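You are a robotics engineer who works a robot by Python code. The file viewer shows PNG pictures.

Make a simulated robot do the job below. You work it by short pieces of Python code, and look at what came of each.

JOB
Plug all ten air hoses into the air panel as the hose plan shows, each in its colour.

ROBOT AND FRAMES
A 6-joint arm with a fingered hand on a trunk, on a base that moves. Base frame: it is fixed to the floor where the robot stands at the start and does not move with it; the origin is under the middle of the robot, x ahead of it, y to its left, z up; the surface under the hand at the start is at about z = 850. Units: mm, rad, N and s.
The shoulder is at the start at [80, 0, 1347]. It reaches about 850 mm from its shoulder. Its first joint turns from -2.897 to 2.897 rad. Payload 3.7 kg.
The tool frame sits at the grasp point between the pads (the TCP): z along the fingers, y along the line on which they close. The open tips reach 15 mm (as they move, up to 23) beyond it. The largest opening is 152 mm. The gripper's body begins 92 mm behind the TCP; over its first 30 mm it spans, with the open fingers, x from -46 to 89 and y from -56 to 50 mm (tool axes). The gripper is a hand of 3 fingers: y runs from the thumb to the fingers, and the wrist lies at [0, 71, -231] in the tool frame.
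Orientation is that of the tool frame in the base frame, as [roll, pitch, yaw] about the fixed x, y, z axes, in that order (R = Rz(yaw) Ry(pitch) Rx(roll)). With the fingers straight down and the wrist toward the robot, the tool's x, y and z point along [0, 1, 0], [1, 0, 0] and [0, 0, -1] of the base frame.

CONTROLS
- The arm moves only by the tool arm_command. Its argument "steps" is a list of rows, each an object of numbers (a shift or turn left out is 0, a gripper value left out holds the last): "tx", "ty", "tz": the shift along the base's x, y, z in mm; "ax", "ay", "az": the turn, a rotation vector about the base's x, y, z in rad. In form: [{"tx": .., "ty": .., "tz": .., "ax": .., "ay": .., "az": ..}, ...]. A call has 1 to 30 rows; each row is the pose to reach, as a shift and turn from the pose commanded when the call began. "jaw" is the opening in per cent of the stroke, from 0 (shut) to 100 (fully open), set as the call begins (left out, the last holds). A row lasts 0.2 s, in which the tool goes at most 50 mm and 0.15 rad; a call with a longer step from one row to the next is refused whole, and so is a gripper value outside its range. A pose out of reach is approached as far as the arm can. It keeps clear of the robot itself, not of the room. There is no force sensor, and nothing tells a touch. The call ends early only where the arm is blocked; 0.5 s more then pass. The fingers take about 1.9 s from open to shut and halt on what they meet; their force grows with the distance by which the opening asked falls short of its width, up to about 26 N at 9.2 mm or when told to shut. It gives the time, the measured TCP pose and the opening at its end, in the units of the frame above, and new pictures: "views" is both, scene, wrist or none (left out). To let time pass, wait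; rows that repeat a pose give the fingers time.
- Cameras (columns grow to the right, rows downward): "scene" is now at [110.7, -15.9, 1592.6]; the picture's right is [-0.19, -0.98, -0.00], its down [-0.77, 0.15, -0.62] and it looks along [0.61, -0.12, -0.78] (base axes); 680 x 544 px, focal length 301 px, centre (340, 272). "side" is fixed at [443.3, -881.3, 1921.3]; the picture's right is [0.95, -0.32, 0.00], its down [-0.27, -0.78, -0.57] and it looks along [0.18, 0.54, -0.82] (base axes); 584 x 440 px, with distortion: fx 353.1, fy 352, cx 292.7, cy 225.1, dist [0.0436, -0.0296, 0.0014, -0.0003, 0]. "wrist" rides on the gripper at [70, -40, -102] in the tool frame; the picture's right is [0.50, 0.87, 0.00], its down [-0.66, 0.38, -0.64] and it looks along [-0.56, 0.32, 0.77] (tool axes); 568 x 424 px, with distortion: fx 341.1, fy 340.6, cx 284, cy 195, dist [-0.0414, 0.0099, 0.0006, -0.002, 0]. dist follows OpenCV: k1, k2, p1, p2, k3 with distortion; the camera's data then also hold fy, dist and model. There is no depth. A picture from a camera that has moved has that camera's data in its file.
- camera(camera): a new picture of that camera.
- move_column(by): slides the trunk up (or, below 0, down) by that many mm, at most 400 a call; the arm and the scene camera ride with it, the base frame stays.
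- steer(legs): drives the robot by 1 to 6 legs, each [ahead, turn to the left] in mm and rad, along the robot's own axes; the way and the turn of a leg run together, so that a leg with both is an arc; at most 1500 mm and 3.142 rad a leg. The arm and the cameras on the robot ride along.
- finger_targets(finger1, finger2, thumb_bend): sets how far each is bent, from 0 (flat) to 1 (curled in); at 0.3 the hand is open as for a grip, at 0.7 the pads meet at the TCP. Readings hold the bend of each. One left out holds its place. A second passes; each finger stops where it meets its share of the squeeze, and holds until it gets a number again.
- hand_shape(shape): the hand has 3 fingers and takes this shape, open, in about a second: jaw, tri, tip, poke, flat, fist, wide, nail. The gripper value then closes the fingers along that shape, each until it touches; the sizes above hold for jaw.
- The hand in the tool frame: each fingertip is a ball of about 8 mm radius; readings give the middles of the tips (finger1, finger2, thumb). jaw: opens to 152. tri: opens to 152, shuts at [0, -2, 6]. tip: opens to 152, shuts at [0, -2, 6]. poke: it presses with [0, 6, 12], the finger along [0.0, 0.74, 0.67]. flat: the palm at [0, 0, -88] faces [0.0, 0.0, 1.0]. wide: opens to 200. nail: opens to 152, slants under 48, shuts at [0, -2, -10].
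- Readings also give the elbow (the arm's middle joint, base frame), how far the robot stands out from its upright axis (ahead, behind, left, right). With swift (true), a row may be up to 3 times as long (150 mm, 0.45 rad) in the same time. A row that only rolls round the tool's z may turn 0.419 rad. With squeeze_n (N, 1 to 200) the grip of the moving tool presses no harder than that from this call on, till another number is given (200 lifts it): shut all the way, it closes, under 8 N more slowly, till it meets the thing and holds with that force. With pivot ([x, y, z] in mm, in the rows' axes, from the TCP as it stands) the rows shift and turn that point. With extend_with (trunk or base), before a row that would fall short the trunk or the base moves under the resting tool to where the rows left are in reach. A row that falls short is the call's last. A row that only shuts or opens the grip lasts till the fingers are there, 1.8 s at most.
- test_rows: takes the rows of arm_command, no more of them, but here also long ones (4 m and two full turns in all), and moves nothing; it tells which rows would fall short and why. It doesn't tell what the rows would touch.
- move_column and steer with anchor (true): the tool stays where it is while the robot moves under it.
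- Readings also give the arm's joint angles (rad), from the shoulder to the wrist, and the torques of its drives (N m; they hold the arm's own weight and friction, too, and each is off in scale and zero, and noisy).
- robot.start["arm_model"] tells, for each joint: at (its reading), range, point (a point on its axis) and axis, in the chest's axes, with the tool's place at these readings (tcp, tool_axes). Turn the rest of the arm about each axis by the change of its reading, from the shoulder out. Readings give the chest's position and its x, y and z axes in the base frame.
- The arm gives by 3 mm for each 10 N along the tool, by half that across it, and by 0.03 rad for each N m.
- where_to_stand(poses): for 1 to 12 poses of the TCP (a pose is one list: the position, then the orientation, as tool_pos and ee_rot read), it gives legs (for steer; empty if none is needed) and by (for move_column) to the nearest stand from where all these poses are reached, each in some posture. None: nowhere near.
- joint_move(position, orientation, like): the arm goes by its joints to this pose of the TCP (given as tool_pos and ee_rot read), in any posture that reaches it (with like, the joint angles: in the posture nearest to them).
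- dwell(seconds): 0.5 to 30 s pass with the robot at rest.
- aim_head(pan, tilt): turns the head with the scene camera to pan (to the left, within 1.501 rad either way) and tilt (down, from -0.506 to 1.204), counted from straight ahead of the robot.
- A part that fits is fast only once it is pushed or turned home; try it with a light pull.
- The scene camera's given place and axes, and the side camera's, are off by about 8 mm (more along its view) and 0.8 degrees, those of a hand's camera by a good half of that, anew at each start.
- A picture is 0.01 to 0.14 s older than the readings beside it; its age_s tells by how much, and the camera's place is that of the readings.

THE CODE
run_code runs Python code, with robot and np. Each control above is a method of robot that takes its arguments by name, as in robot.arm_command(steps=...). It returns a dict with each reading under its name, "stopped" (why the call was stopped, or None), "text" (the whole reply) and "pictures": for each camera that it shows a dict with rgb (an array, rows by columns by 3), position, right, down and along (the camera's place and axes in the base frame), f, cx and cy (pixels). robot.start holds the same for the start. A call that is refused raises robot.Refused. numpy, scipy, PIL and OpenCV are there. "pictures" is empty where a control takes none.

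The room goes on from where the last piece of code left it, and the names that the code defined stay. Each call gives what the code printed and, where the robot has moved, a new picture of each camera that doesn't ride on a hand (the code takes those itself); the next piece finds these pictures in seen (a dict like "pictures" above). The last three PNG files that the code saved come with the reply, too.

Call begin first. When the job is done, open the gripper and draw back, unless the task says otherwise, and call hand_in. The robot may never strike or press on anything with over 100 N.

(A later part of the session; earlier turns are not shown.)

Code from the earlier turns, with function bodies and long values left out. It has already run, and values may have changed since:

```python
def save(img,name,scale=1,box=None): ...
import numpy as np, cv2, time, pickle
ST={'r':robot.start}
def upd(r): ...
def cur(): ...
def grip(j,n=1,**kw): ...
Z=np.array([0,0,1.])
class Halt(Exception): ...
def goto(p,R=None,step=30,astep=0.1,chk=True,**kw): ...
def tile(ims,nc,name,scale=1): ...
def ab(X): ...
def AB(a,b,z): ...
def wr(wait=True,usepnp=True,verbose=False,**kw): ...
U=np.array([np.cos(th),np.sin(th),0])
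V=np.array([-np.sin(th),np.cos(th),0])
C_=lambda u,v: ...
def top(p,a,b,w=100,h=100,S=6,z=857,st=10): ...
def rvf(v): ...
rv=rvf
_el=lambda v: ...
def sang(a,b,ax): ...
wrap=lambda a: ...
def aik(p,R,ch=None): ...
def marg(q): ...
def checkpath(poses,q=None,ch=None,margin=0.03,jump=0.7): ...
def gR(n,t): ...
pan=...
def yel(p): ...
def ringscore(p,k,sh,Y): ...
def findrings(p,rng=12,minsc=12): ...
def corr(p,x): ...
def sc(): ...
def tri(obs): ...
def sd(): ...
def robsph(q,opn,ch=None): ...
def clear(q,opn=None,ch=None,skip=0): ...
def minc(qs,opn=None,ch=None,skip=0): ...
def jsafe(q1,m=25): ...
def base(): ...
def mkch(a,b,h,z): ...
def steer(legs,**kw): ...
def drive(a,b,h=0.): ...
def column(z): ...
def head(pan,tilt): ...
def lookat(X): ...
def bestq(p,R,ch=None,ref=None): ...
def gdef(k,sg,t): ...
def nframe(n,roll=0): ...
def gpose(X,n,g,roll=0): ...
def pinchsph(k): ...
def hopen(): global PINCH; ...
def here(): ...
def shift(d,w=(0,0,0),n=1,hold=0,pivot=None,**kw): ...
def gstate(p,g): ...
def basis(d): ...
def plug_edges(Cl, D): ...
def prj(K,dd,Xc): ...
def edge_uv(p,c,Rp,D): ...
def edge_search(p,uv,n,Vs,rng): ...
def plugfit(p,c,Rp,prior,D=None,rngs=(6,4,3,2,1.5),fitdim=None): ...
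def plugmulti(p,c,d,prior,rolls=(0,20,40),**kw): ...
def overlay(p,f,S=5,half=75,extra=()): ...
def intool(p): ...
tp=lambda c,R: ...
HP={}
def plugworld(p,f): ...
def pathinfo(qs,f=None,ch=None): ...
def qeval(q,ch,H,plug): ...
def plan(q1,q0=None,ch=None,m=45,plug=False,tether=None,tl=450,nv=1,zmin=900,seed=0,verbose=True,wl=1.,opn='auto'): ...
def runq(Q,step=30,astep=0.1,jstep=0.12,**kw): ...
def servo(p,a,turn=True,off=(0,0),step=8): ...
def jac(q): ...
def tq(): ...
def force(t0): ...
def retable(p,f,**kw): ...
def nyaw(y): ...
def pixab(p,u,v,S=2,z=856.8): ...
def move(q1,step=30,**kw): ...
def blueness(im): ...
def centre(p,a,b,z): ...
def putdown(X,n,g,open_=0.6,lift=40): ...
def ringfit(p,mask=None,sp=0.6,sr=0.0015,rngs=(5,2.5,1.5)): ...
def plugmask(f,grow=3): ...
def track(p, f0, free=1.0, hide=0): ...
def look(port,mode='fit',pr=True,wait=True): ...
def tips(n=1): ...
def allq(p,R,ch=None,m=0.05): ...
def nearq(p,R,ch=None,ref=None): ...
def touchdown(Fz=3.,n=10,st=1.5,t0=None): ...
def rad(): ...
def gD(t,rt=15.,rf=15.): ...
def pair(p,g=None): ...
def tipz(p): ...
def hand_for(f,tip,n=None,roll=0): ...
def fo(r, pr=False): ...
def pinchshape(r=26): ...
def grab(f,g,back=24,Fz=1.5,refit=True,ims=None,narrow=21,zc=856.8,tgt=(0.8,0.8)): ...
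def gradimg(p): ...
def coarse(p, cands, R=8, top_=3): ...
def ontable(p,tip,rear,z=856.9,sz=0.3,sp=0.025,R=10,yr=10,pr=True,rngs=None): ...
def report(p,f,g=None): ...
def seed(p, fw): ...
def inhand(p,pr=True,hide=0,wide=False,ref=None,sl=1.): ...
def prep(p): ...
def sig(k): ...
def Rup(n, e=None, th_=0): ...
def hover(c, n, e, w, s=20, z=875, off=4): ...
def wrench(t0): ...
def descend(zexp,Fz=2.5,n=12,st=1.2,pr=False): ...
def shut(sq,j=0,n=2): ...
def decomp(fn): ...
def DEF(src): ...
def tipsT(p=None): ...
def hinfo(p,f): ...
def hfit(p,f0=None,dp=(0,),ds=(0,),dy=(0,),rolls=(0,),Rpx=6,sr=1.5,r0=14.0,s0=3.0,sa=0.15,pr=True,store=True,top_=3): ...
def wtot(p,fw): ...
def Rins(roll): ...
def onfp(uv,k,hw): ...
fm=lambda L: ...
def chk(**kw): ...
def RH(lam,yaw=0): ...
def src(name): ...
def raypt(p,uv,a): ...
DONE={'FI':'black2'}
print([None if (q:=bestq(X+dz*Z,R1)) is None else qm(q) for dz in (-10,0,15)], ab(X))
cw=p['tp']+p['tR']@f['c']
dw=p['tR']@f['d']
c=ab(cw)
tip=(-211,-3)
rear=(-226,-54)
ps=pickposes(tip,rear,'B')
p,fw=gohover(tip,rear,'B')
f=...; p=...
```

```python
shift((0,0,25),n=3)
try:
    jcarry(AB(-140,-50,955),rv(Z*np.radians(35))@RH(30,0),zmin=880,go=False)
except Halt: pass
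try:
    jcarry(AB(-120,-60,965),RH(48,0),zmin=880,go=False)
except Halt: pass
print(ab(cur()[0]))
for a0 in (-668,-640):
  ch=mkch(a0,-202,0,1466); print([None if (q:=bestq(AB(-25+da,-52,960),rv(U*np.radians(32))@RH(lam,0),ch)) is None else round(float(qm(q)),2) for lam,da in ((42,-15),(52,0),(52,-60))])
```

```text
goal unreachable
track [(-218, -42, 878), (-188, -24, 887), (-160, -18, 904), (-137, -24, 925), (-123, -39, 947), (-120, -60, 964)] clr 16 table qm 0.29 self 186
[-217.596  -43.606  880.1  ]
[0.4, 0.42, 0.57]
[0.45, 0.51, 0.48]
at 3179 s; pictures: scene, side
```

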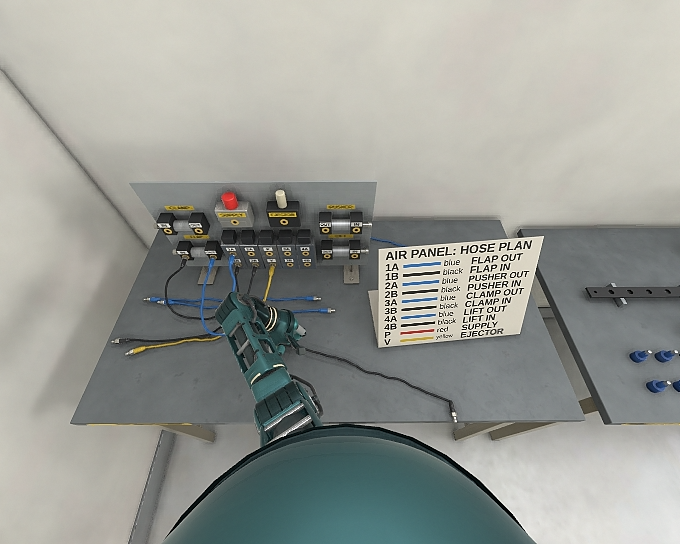

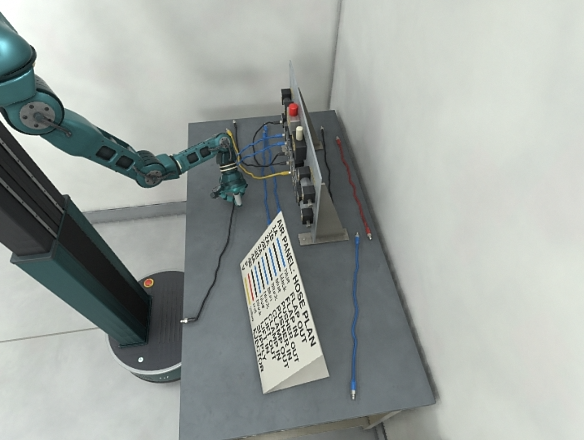

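```python
goto(cur()[0]+22*Z+25*U,cur()[1],step=10)
jcarry(AB(-115,-62,965),RH(48,0),zmin=880)
p,f=hchk(); save(p['rgb'],'b.png',1.2)
```

```text
track [(-193, -42, 900), (-167, -25, 904), (-142, -20, 917), (-124, -26, 934), (-114, -41, 951), (-115, -62, 964)] clr 35 table qm 0.27 self 189
hand: pivot -1.8 side 6.9 s 25.2 out -1.0 offw 4.0 | tips s [23.4 17.8 34.4] r [11.1 12.4 10.5] score 0.73 n 47 [0.83, 0.61, 0.74, 0.99]
at 3186 s; pictures: scene, side, b.png
```

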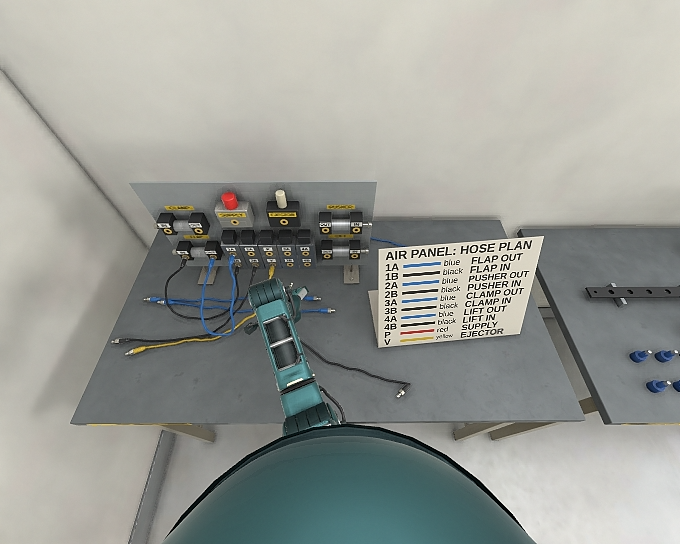

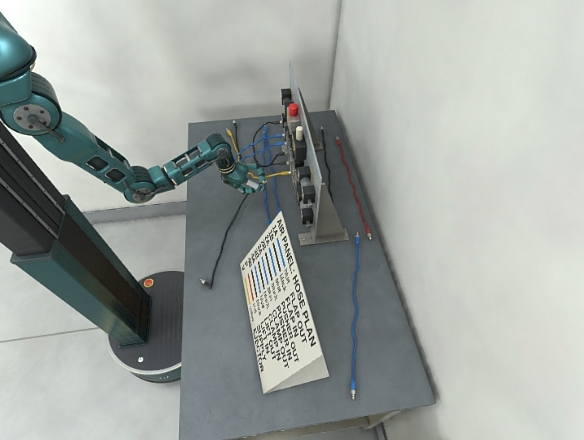

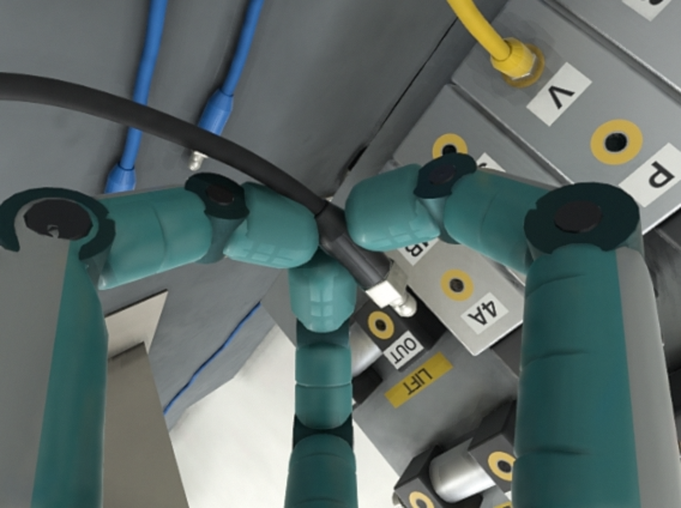

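```python
ok=enter('3B',32,t=0.44)
```

```text
opening 8.0 [[15.6, 9.1, -8.6], [-7.8, 5.2, -11.0], [0.5, -9.4, -12.5]]
{'thumb_bend': 0.44} bend [0.71, 0.74, 0.39] tips [[14.5, 9.0, -8.2], [-8.8, 4.8, -9.9], [0.1, -51.3, -0.3]] open 48.0
pinch: phi -3.2 side -7.0 s 23.1 out 2.3 ox 0.0 gap 23.7 score 0.64
ent yaw 5.0 handa -3.6 plugs (np.float64(4.3), 'V', 'f0.1') qm 0.17 {}
fin yaw 2.0 handa -8.5 plugs (np.float64(25.6), 'V', 'f0.0') qm 0.35 {}
  ball [-8.4  2.8  2.2] yaw -23.2 pitch 35.5 phi -2.7 score 0.77 rings 128
  ball [-4.7  0.1 -0.7] yaw -22.7 pitch 35.6 phi -2.4 score 0.72 rings 111
  ball [-5.   0.1  0.1] yaw -22.8 pitch 35.6 phi -2.5 score 0.74 rings 110
  feed [-2.2 -0.  -0.3] F [-0.   0.2 -0.4] phi -2.5 sd -5.1
  feed [-0.1 -0.1 -0.1] F [0.  0.1 0. ] phi -2.1 sd -5.6
  feed [ 1.4 -0.1 -0.4] F [-0.1  0.1  0.2] phi -2.0 sd -5.8
  feed [ 2.1 -0.3 -0.5] F [-0.1  0.1  0.1] phi -2.1 sd -6.0
  feed [ 2.8 -0.7 -0.5] F [0.1 0.1 0.1] phi -2.3 sd -6.5
  feed [ 3.  -0.9 -0.7] F [1.1 0.  0.7] phi -2.5 sd -7.0
  feed [ 2.6 -1.5 -0.3] F [ 2.4 -0.4  1.3] phi -5.7 sd -6.7
  feed [ 2.2 -1.5 -0.1] F [ 3.3 -0.8  2.2] phi -6.7 sd -8.1
in True
at 3207 s; pictures: scene, side, b.png, a.png
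```

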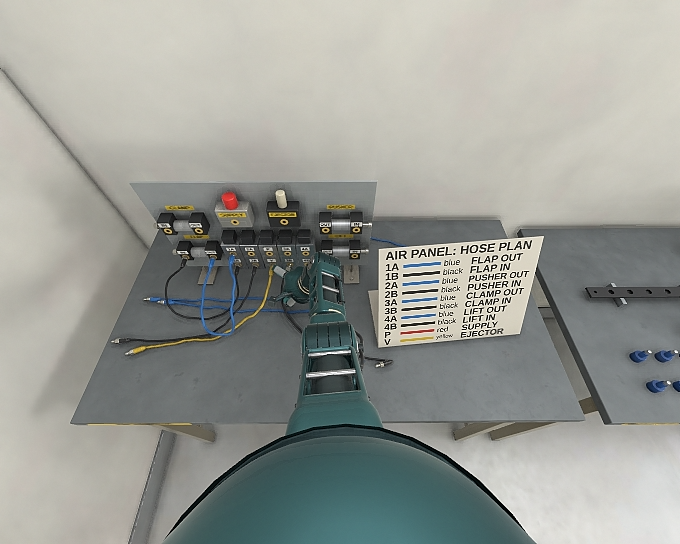

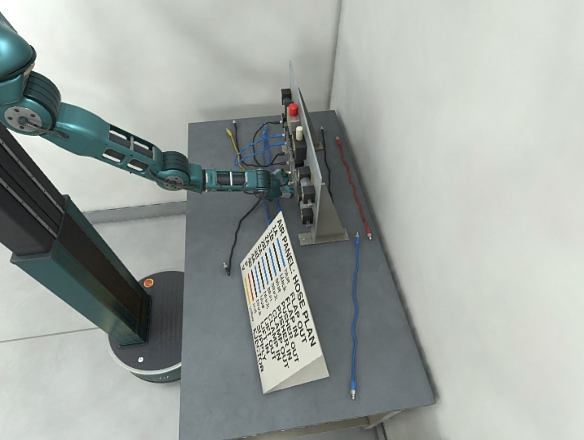

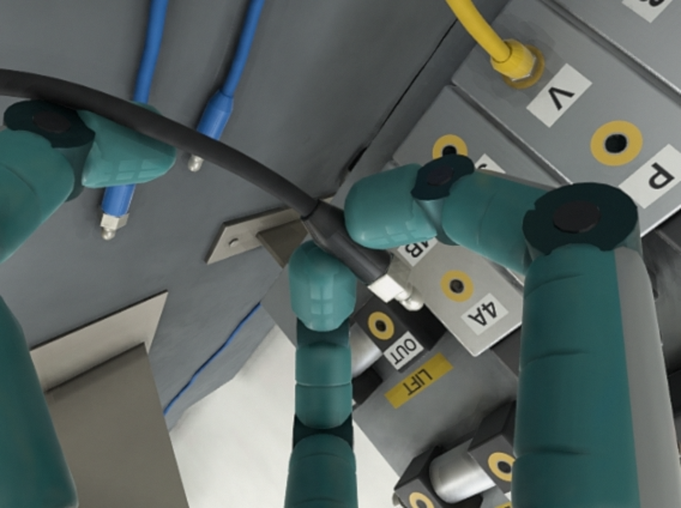

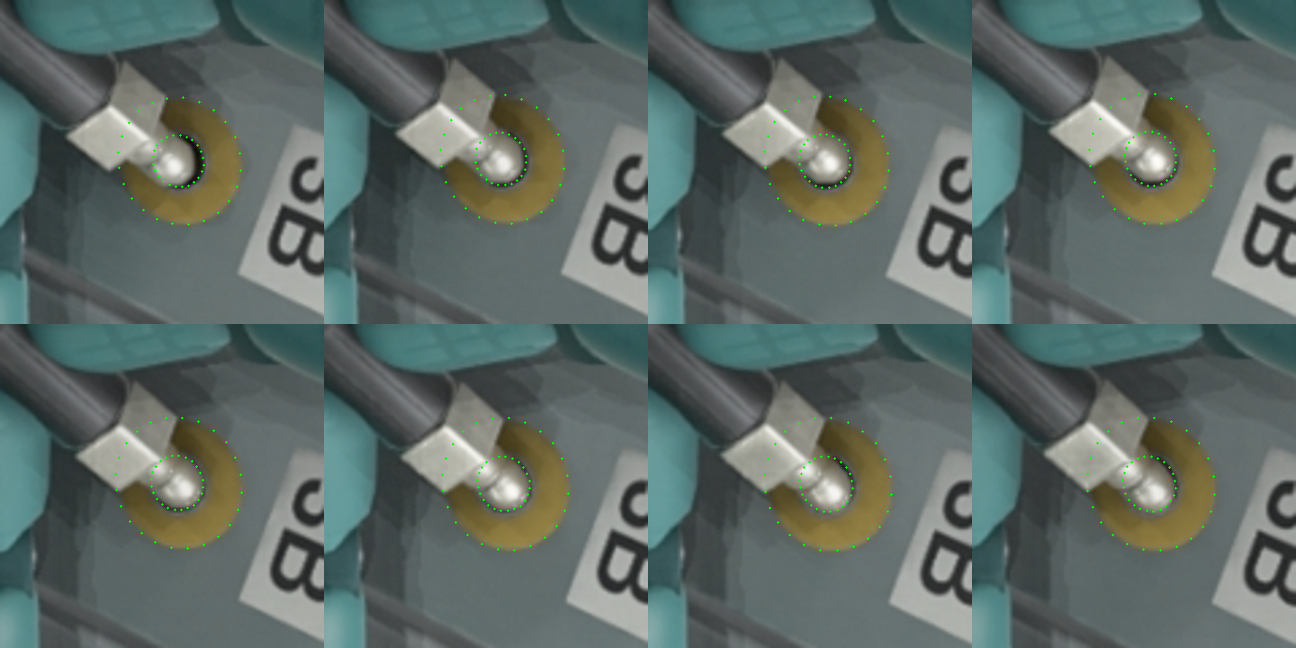

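```python
ims=arc(over=1.0)
p=pstat('3B',HP['E']['tb'],3); tile(ims[-7:]+[p['w']],4,'a.png',0.9); save(p['w'],'b.png',2)
```

```text
arc [-23.7  11.6 -16.9] |31.3| th 45 F [ 3.1 -2.4  3.7] Fa 5.3 Fp 1.0 gap 23.2
  arc [-26.2  10.1 -14.6] |31.6| th 38 F [ 2.5 -2.1  3.6] Fa 4.6 Fp 1.7 gap 23.2
  arc [-27.5   8.8 -13. ] |31.7| th 34 F [ 3.3 -1.8  3.3] Fa 4.8 Fp 1.2 gap 23.2
  arc [-29.4   6.7 -10.2] |31.8| th 27 F [ 3.1 -1.5  2.9] Fa 4.3 Fp 1.5 gap 23.2
  arc [-30.5   5.2  -7.9] |31.9| th 22 F [ 3.4 -1.3  2.6] Fa 4.2 Fp 1.5 gap 23.2
  arc [-31.1   3.5  -5.9] |31.9| th 18 F [ 3.8 -1.8  2.9] Fa 4.6 Fp 2.1 gap 23.2
  arc [-31.8   1.8  -3.4] |32.1| th 12 F [ 4.3 -1.7  3.5] Fa 5.1 Fp 2.9 gap 23.2
  arc [-30.6  -0.3  -1.2] |30.6| th 7 F [ 4.1 -2.   2.7] Fa 4.4 Fp 2.8 gap 23.2
  arc [-29.4  -1.2   2.7] |29.5| th 1 F [ 4.2 -1.8  2.9] Fa 4.2 Fp 3.4 gap 24.5
pinch [-29.4  -1.1   2.8] dep 7.9 F [ 4.8 -1.5  2.3] gap 24.5
at 3220 s; pictures: scene, side, a.png, b.png
```

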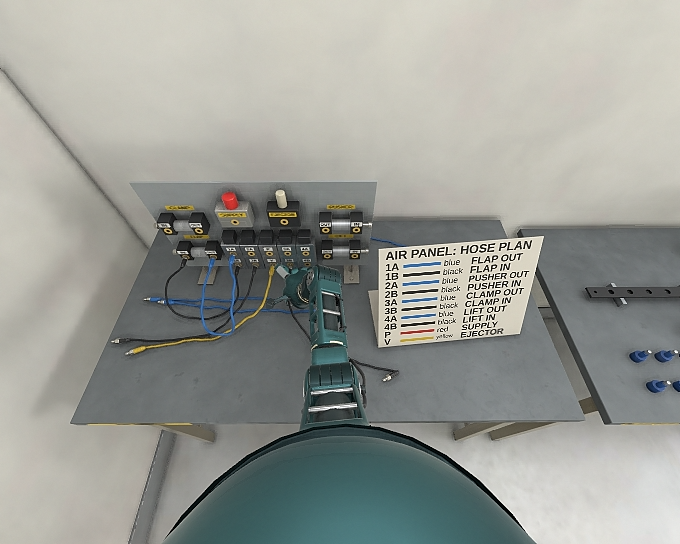

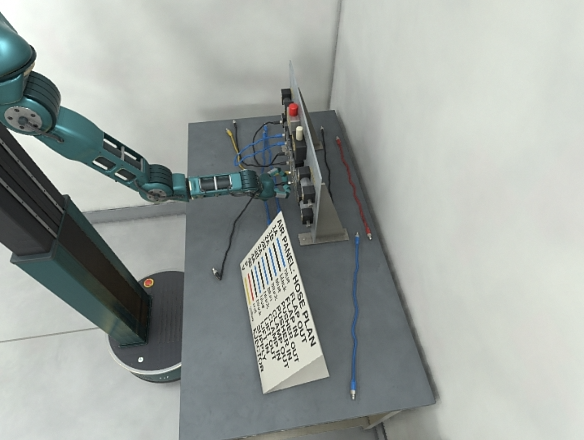

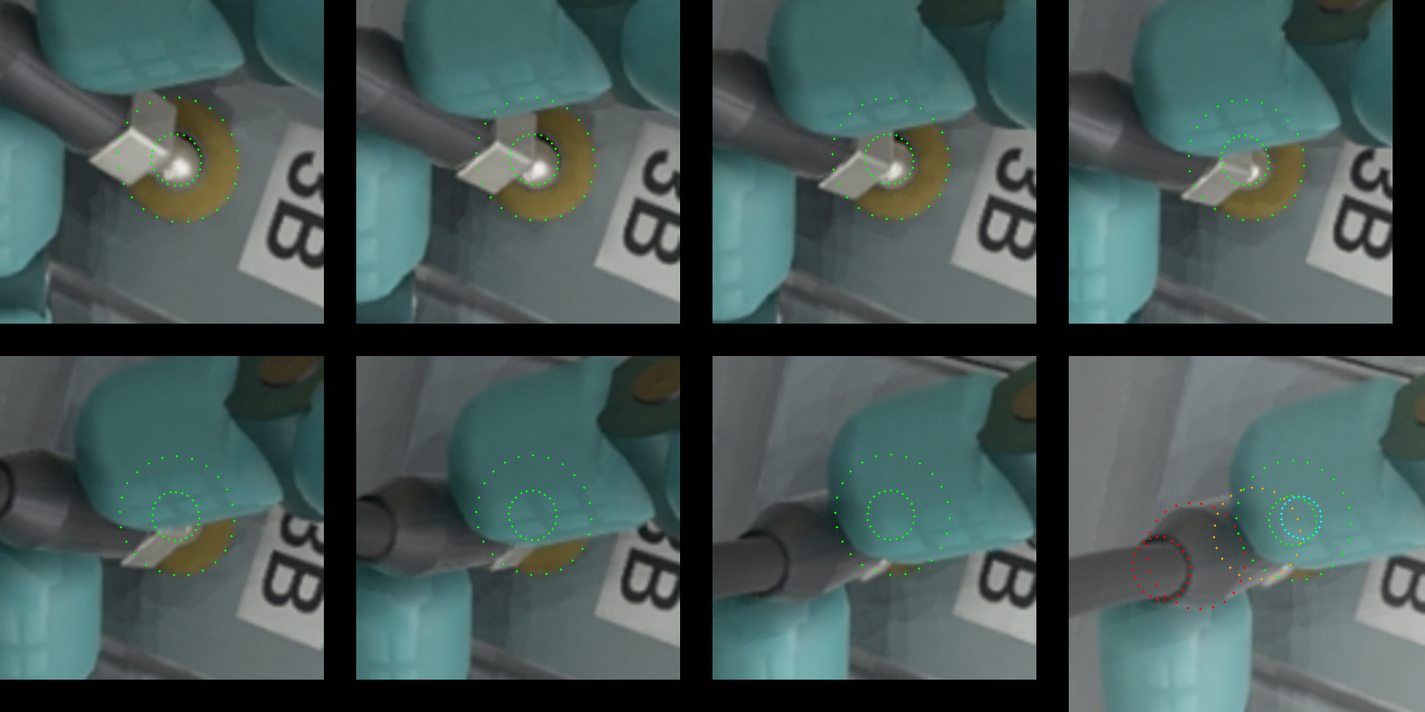

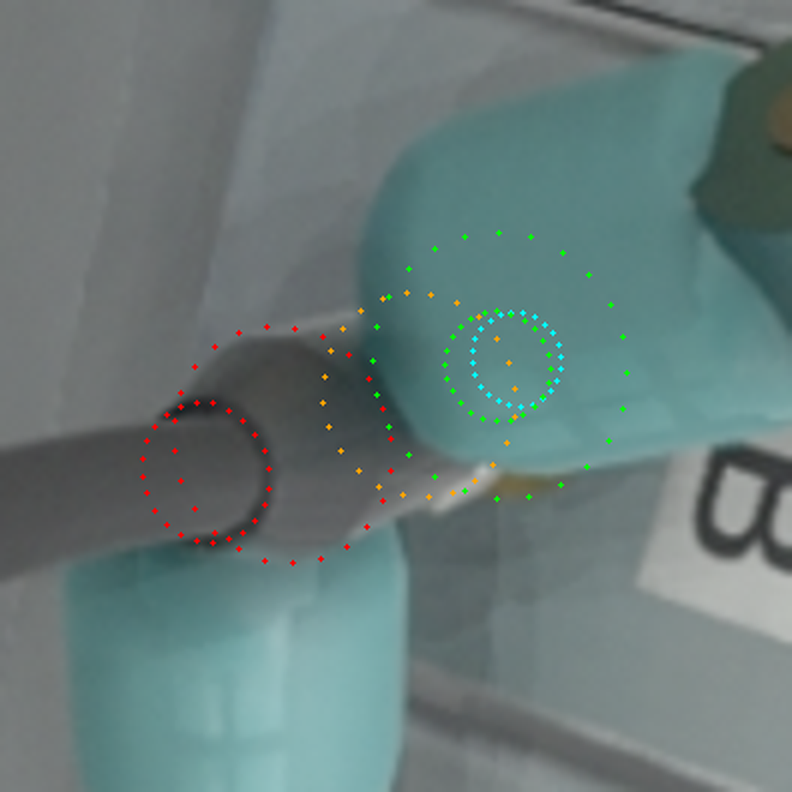

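```python
DEF('''
def finish(tgt,ref=None):
    port=HP['E']['port']; ims=press(tgt=tgt); ims=ims[-4:]; print('click',HP['E']['click'])
    if HP['E']['click']:
        p,fs=letgo(); ims+=seatview(p,[port],S=4); save(p['rgb'],'b.png',1.2)
    tile(ims,5,'a.png',0.8)
''')
finish((-1.0,2.2))
```

```text
pinch [-29.4  -1.2   2.8] dep 7.9 F [ 4.5 -1.6  2.5] gap 24.5
pinch [-27.3  -1.3   2.4] dep 10.0 F [ 4.1 -2.2  1.8] gap 24.5
pinch [-26.8  -0.9   1.7] dep 10.5 F [ 6.9 -2.   1.8] gap 24.7
pinch [-26.2  -0.6   2. ] dep 11.1 F [ 8.7 -2.2  2.2] gap 23.6
pinch [-23.5  -0.3   2.8] dep 13.7 F [ 8.4 -0.9  2. ] gap 24.4
pinch [-23.7  -0.9   2.8] dep 13.6 F [11.6 -2.   0.9] gap 25.6
pinch [-23.4  -0.9   2.7] dep 13.9 F [13.6 -2.8  1.4] gap 25.3
pinch [-22.4  -0.7   2.5] dep 14.9 F [15.6 -4.4  1.3] gap 25.1
pinch [-18.3  -0.9   2.1] dep 19.0 F [14.1 -3.8  1.2] gap 25.1
  click
pinch [-18.2  -0.9   2.1] dep 19.1 F [16.1 -4.4  0.8] gap 25.1
handa -1.2
click 8
3B depth 13.0 yaw -0.7 pitch -2.6 score 0.59 n 62
at 3238 s; pictures: scene, side, b.png, a.png
```

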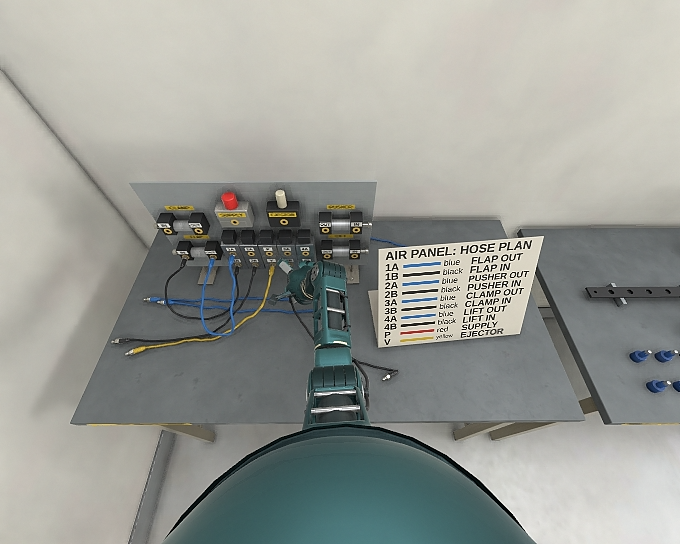

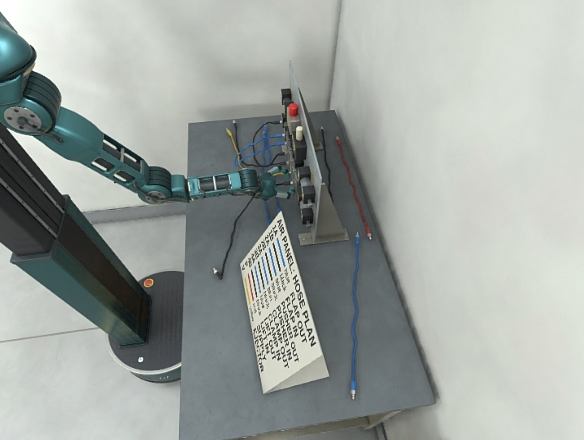

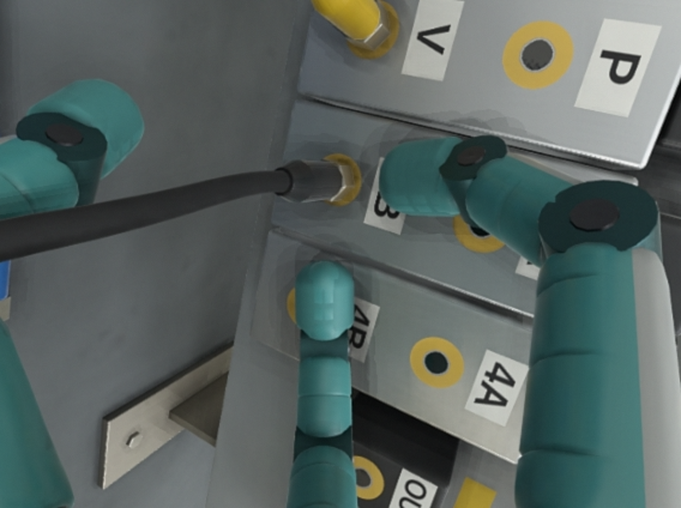

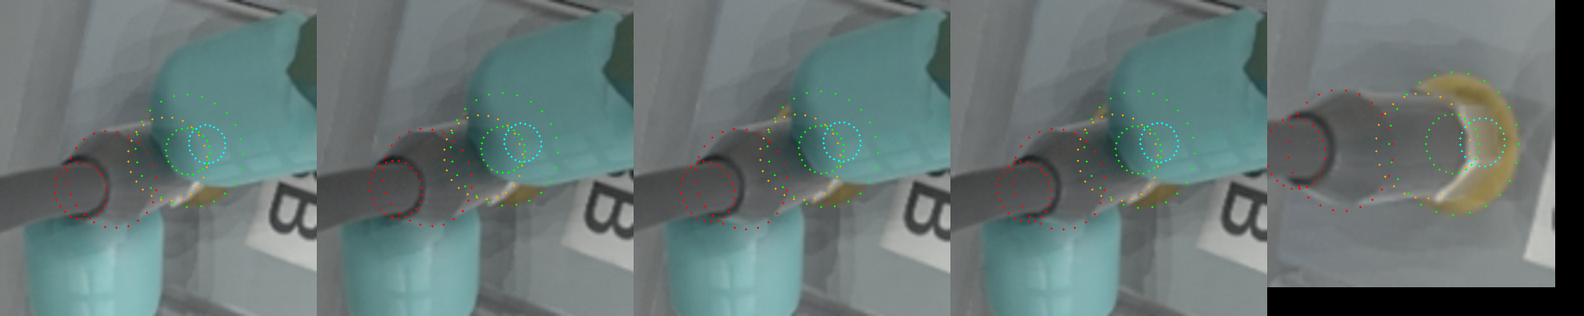

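```python
DONE['3B']=1
DEF('''
def leave(b=None,z=1040,a=-130,lam=35):
    ft(t=0.12,pr=False); P=ab(cur()[0]); b=P[1] if b is None else b
    shift(-22*U+25*Z,n=4)
    goto(AB(a,b,z),RH(lam,0),step=14,astep=0.06,hold=1)
    p=wr(usepnp=False); save(p['rgb'],'b.png',1.0); return p
''')
p=leave(b=-60)
```

```text
unreachable at 8 of 11 [-0.28   0.358  1.68   0.137 -1.995  0.293]
Traceback (most recent call last):
  File "code434", line 9, in <module>
    p=leave(b=-60)
Halt
at 3241 s; pictures: scene, side
```

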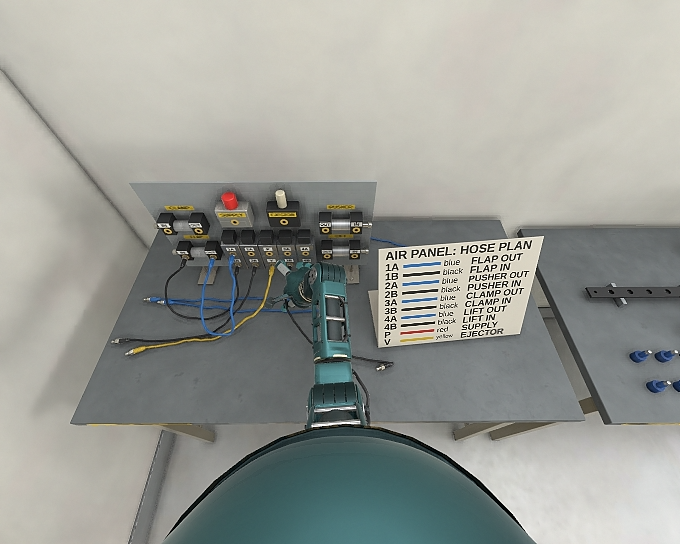

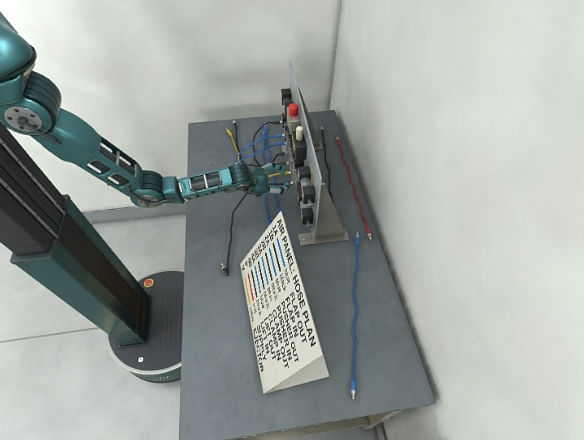

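```python
DEF('''
def leave(b=None,z=1040,a=-130,lam=52,first=True):
    P=ab(cur()[0]); b=P[1] if b is None else b
    if first: ft(t=0.12,pr=False); shift(-22*U+25*Z,n=4)
    for l in (lam,lam+8,lam+16,lam+25):
        q=bestq(AB(a,b,z),RH(l,0))
        if q is not None and qm(q)>0.05: break
    goto(AB(a,b,z),RH(l,0),step=14,astep=0.06,hold=1)
    p=wr(usepnp=False); save(p['rgb'],'b.png',1.0); return p
''')
p=leave(b=-50,first=False)
```

```text
at 3244 s; pictures: scene, side, b.png
```

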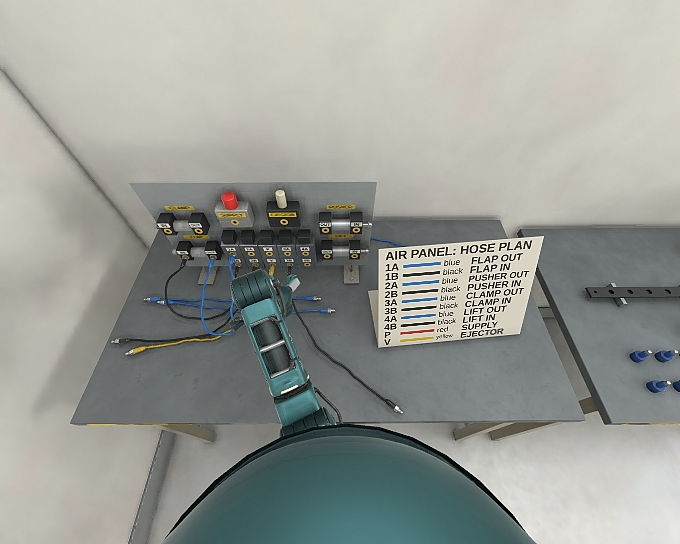

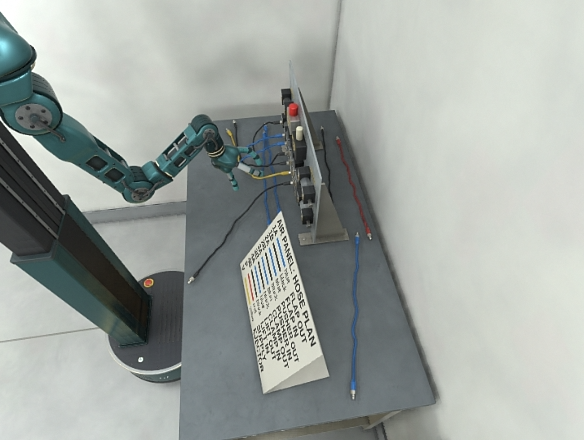

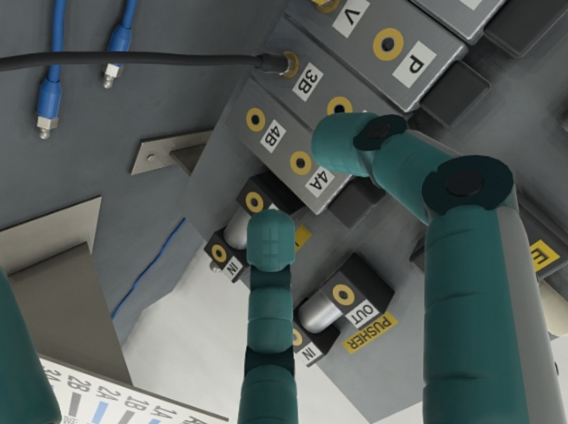

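```python
shape('nail',24)
survey(b=-100,w=1100,a=-200,h=480,S=1.4)
```

```text
at 3249 s; pictures: scene, side, s.png
```

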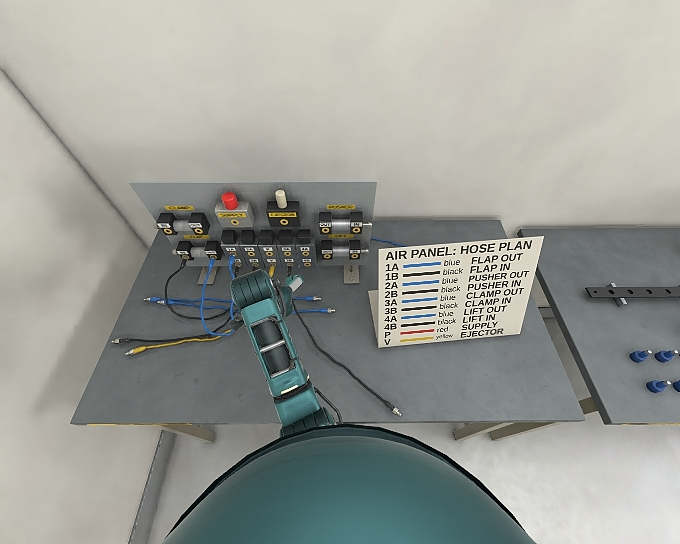

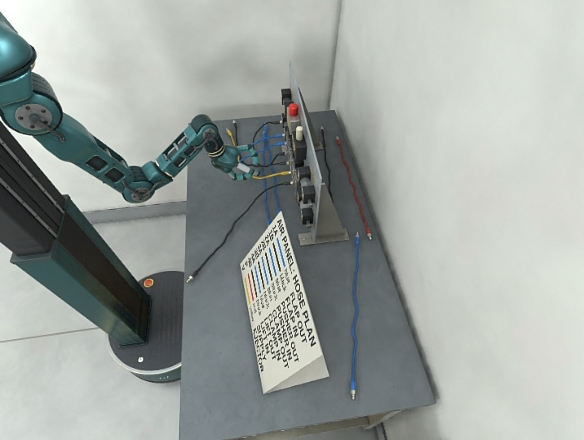

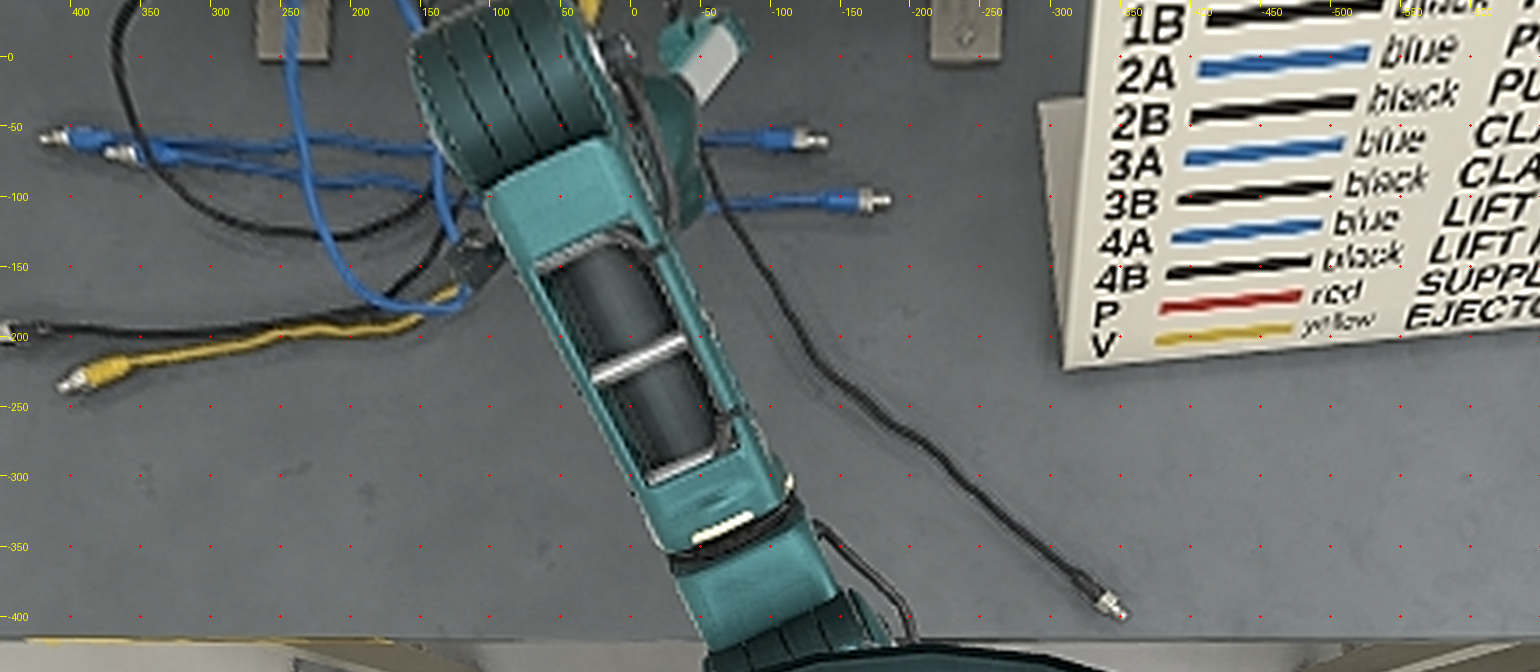

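```python
DEF('''
def hosestand(pts,bs=None,As=(-820,-780,-740,-700,-660,-620,-580),Zs=(1467,1420,1370,1320),pr=True):
    out=[]; bs=[base()[1]] if bs is None else bs
    for b0 in bs:
      for a0 in As:
        if b0>200 and a0>-650: continue
        for z0 in Zs:
            ch=mkch(a0,b0,0,z0)
            for k in range(3):
                for sg in (1,-1):
                    m=1
                    for (a,b,yaw,zs) in pts:
                        for X,R in hoseposes(a,b,yaw,k,sg,zs):
                            q=bestq(X,R,ch); m=-1 if q is None else min(m,qm(q))
                            if m<0: break
                        if m<0: break
                    if m>0: out.append((round(float(m),2),a0,int(b0),z0,k,sg))
    out.sort(reverse=True)
    if pr: print(out[:8])
    return out
''')
import time; t=time.time()
o=hosestand([(-325,-263,48,(905,847)),(-330,-50,0,(900,)),(-280,200,-55,(880,850))]); print(time.time()-t)
```

```text
[]
0.2088179588317871
at 3249 s; pictures: none, as the robot has not moved
```

```python
for pts in ([(-325,-263,48,(905,847))],[(-325,-263,48,(905,847)),(-300,150,-20,(880,850))],[(-325,-263,48,(905,847)),(-300,150,10,(880,850))],[(-325,-263,48,(905,847)),(-300,50,-30,(880,850))]):
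    o=hosestand(pts)
o=hosestand([(-325,-263,48,(905,847)),(-330,-50,0,(900,)),(-280,200,-55,(880,850))],bs=(-100,0,100))
```

```text
[(0.54, -820, -202, 1420, 2, -1), (0.49, -820, -202, 1467, 2, -1), (0.48, -820, -202, 1467, 1, 1), (0.47, -820, -202, 1370, 2, -1), (0.43, -780, -202, 1467, 1, 1), (0.43, -780, -202, 1420, 1, 1), (0.43, -780, -202, 1370, 2, -1), (0.42, -780, -202, 1467, 2, -1)]
[(0.18, -740, -202, 1370, 1, 1), (0.18, -780, -202, 1320, 1, 1), (0.17, -700, -202, 1467, 0, -1), (0.15, -700, -202, 1370, 1, 1), (0.14, -780, -202, 1420, 0, -1), (0.13, -740, -202, 1467, 0, -1), (0.12, -660, -202, 1467, 0, -1), (0.12, -700, -202, 1420, 1, 1)]
[(0.33, -740, -202, 1370, 1, 1), (0.3, -740, -202, 1320, 1, 1), (0.29, -780, -202, 1320, 1, 1), (0.24, -780, -202, 1370, 1, 1), (0.23, -820, -202, 1320, 1, 1), (0.22, -700, -202, 1370, 1, 1), (0.22, -700, -202, 1320, 1, 1), (0.21, -740, -202, 1420, 1, 1)]
[(0.27, -780, -202, 1467, 0, -1), (0.24, -740, -202, 1420, 1, 1), (0.22, -740, -202, 1467, 0, -1), (0.21, -820, -202, 1420, 0, -1), (0.2, -700, -202, 1467, 1, 1), (0.19, -780, -202, 1420, 1, 1), (0.19, -780, -202, 1370, 1, 1), (0.19, -820, -202, 1370, 1, 1)]
[(0.14, -700, 0, 1467, 1, 1), (0.09, -780, 0, 1420, 1, 1), (0.08, -740, 0, 1420, 1, 1), (0.07, -780, 0, 1420, 0, -1), (0.06, -740, 0, 1467, 1, 1), (0.06, -820, 0, 1370, 1, 1), (0.05, -700, -100, 1420, 1, 1), (0.05, -740, -100, 1467, 0, -1)]
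at 3249 s; pictures: none, as the robot has not moved
```

```python
DEF('''
def hoseat(a,b,yaw,k,sg):
    HP['hk']=(k,sg); X,R=hoseposes(a,b,yaw,k,sg)[0]
    if cur()[0][2]<900: shift((0,0,905-cur()[0][2]),n=3)
    move(bestq(X,R)); goto(X,R)
    p=wr(usepnp=False); save(top(p,a,b,260,200,3.2,z=854,st=20),'a.png',1); return p
def hosepath(pts,step=12,astep=0.06):
    via([hoseposes(a,b,yaw,*HP['hk'],zs=(z,))[0] for a,b,yaw,z in pts],step=step,astep=astep)
''')
shift(-30*U+20*Z,n=2); toa(-740,False); column(1400)
print(ab(cur()[0])); p=hoseat(-325,-263,48,1,1)
```

```text
[-231.925  -49.657  996.2  ]
plan ok True min clr 40 len 262 zmax 992
at 3262 s; pictures: scene, side, a.png
```

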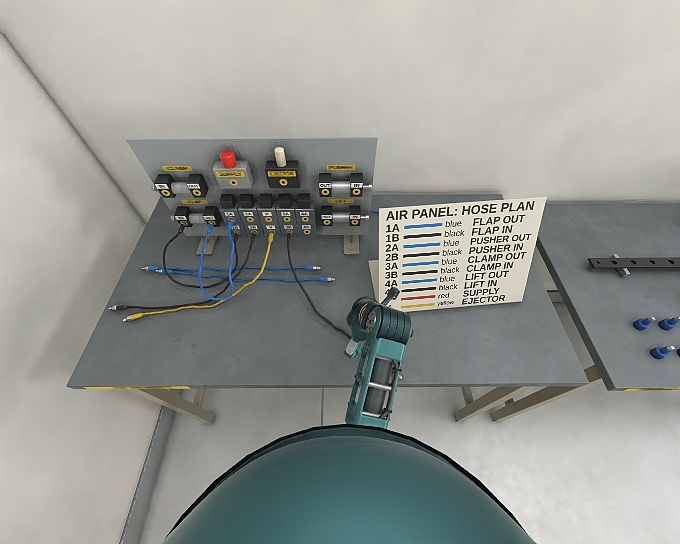

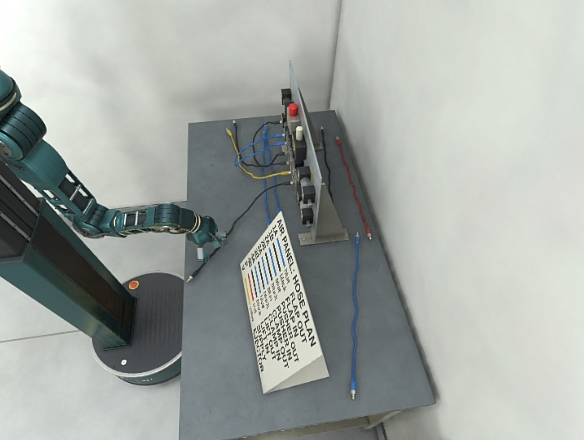

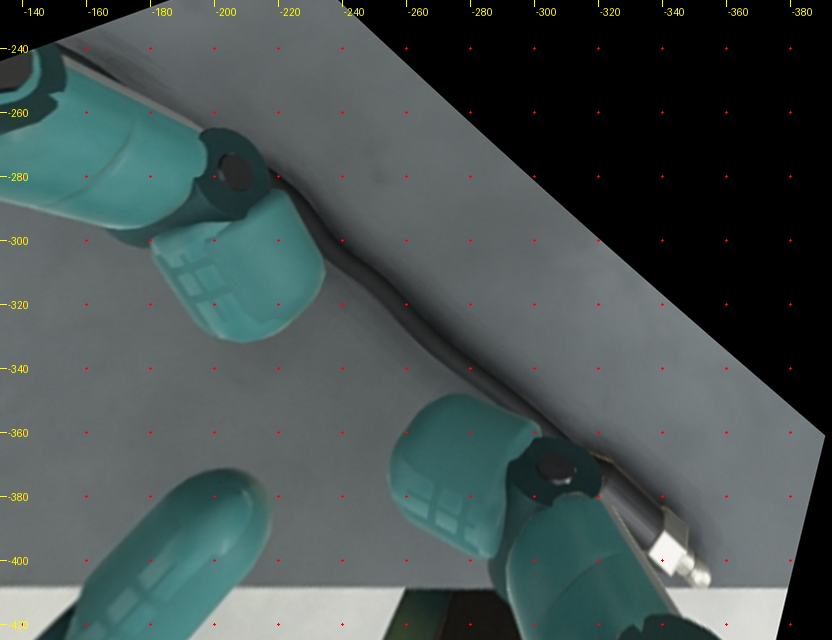

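```python
column(1375)
hosegrab(-327,-262,47,zt=848.5)
if ST['r']['opening']>=2.2:
    hosepath([(-320,-240,44,890),(-320,-120,25,900),(-305,20,-2,900),(-275,165,-25,880)])
    save(sc()['rgb'],'b.png',1.2)
    hosedrop()
```

```text
touch at cmd z 847.3 [-0.1  0.1 -2.6]
opening 3.2 [[10.2, 5.0, -8.3], [-11.5, 6.4, -8.1], [-0.6, -11.1, -9.2]]
opening 3.5
via: unreachable at 8 of 39 [-0.01 -0.03  2.09  0.07 -1.37  3.04]
Traceback (most recent call last):
  File "code440", line 4, in <module>
    hosepath([(-320,-240,44,890),(-320,-120,25,900),(-305,20,-2,900),(-275,165,-25,880)])
    ~~~~~~~~^^^^^^^^^^^^^^^^^^^^^^^^^^^^^^^^^^^^^^^^^^^^^^^^^^^^^^^^^^^^^^^^^^^^^^^^^^^^^
Halt
at 3269 s; pictures: scene, side
```

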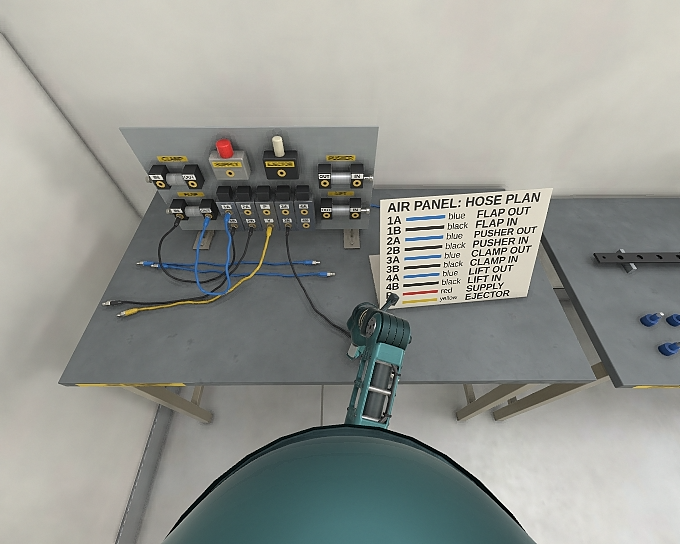

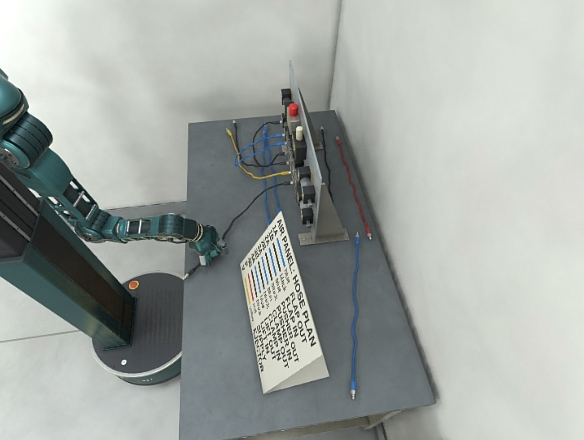

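```python
hosedrop()
DEF('''
def hosestand(pts,bs=None,As=(-820,-780,-740,-700,-660,-620,-580),Zs=(1467,1420,1370,1320),pr=True):
    out=[]; bs=[base()[1]] if bs is None else bs
    PP=[(pts[0][0],pts[0][1],pts[0][2],905),(pts[0][0],pts[0][1],pts[0][2],847)]+list(pts[1:])+[tuple(pts[-1][:3])+(850,),tuple(pts[-1][:3])+(895,)]
    for b0 in bs:
      for a0 in As:
        if b0>200 and a0>-650: continue
        for z0 in Zs:
            ch=mkch(a0,b0,0,z0)
            for k in range(3):
                for sg in (1,-1):
                    m=1; qp=None
                    for (a,b,yaw,z) in PP:
                        q=bestq(*hoseposes(a,b,yaw,k,sg,(z,))[0],ch)
                        if q is None or (qp is not None and np.abs(q-qp).max()>1.8): m=-1; break
                        m=min(m,qm(q)); qp=q
                    if m>0: out.append((round(float(m),2),a0,int(b0),z0,k,sg))
    out.sort(reverse=True)
    if pr: print(out[:8])
    return out
''')
pts=[(-327,-262,47),(-320,-240,44,885),(-320,-120,25,890),(-305,20,-2,890),(-275,165,-25,880)]
o=hosestand(pts)
```

```text
[]
at 3276 s; pictures: scene, side
```

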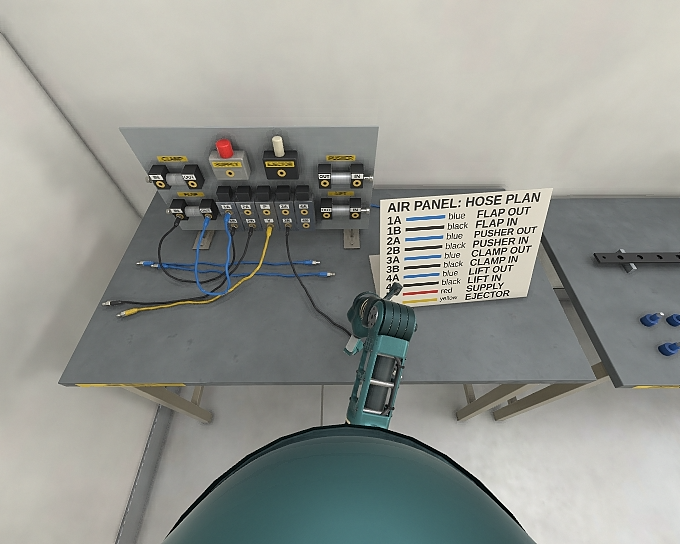

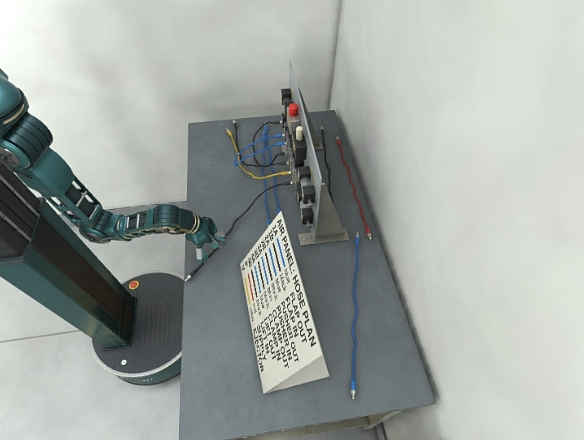

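```python
DEF('''
def leanpose(X,R,qp,ch=None,tmax=36,mm=0.1):
    for t in range(0,tmax+1,9):
        best=None
        for an in ([0] if t==0 else np.arange(0,360,45)):
            R1=rv(nyaw(np.radians(an))*np.radians(t))@R; q=bestq(X,R1,ch)
            if q is None or qm(q)<mm or (qp is not None and np.abs(q-qp).max()>1.5): continue
            if best is None or qm(q)>best[0]: best=(qm(q),R1,q,t)
        if best: return best
    return None
def hoseplan(pts,k,sg,ch=None,q0=None):
    out=[]; qp=q0; cost=0
    for (a,b,yaw,z) in pts:
        X,R=hoseposes(a,b,yaw,k,sg,(z,))[0]; r=leanpose(X,R,qp,ch)
        if r is None: return None,1e9
        out.append((X,r[1])); qp=r[2]; cost+=r[3]
    return out,cost
def hosestand(pts,bs=None,As=(-820,-780,-740,-700,-660,-620,-580),Zs=(1467,1420,1370),pr=True):
    out=[]; bs=[base()[1]] if bs is None else bs; B=base()
    for b0 in bs:
      for a0 in As:
        if b0>200 and a0>-650: continue
        for z0 in Zs:
            ch=mkch(a0,b0,0,z0)
            for k in range(3):
                for sg in (1,-1):
                    qs=[bestq(*x,ch) for x in hoseposes(*pts[0],k,sg,(900,847))]
                    if any(q is None or qm(q)<0.08 for q in qs): continue
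                    if min(clear(qs[1],24,ch)[o] for o in ('panel','plate','card','wall'))<12: continue
                    ps,c=hoseplan(pts[1:],k,sg,ch,qs[1])
                    if ps is not None: out.append((round(c+0.05*abs(a0-B[0])+0.05*abs(z0-B[3])-40*min(0.25,min(qm(q) for q in qs))),a0,int(b0),z0,k,sg))
    out.sort()
    if pr: print(out[:8])
    return out
def hosepath(pts,step=12,astep=0.06):
    ps,c=hoseplan(pts,*HP['hk'],None,curq()); print('lean',c)
    via(ps,step=step,astep=astep)
''')
t=time.time(); o=hosestand(pts); print(time.time()-t)
```

```text
[(31, -740, -202, 1467, 2, -1), (42, -700, -202, 1420, 2, -1), (44, -700, -202, 1467, 2, -1), (46, -780, -202, 1370, 2, -1), (46, -740, -202, 1420, 2, -1), (48, -780, -202, 1420, 2, -1), (57, -820, -202, 1370, 2, -1), (62, -740, -202, 1370, 2, -1)]
1.2085227966308594
at 3276 s; pictures: none, as the robot has not moved
```

```python
column(1467)
p=hoseat(-327,-262,47,2,-1)
```

```text
plan ok True min clr 40 len 306 zmax 1000
at 3289 s; pictures: scene, side, a.png
```

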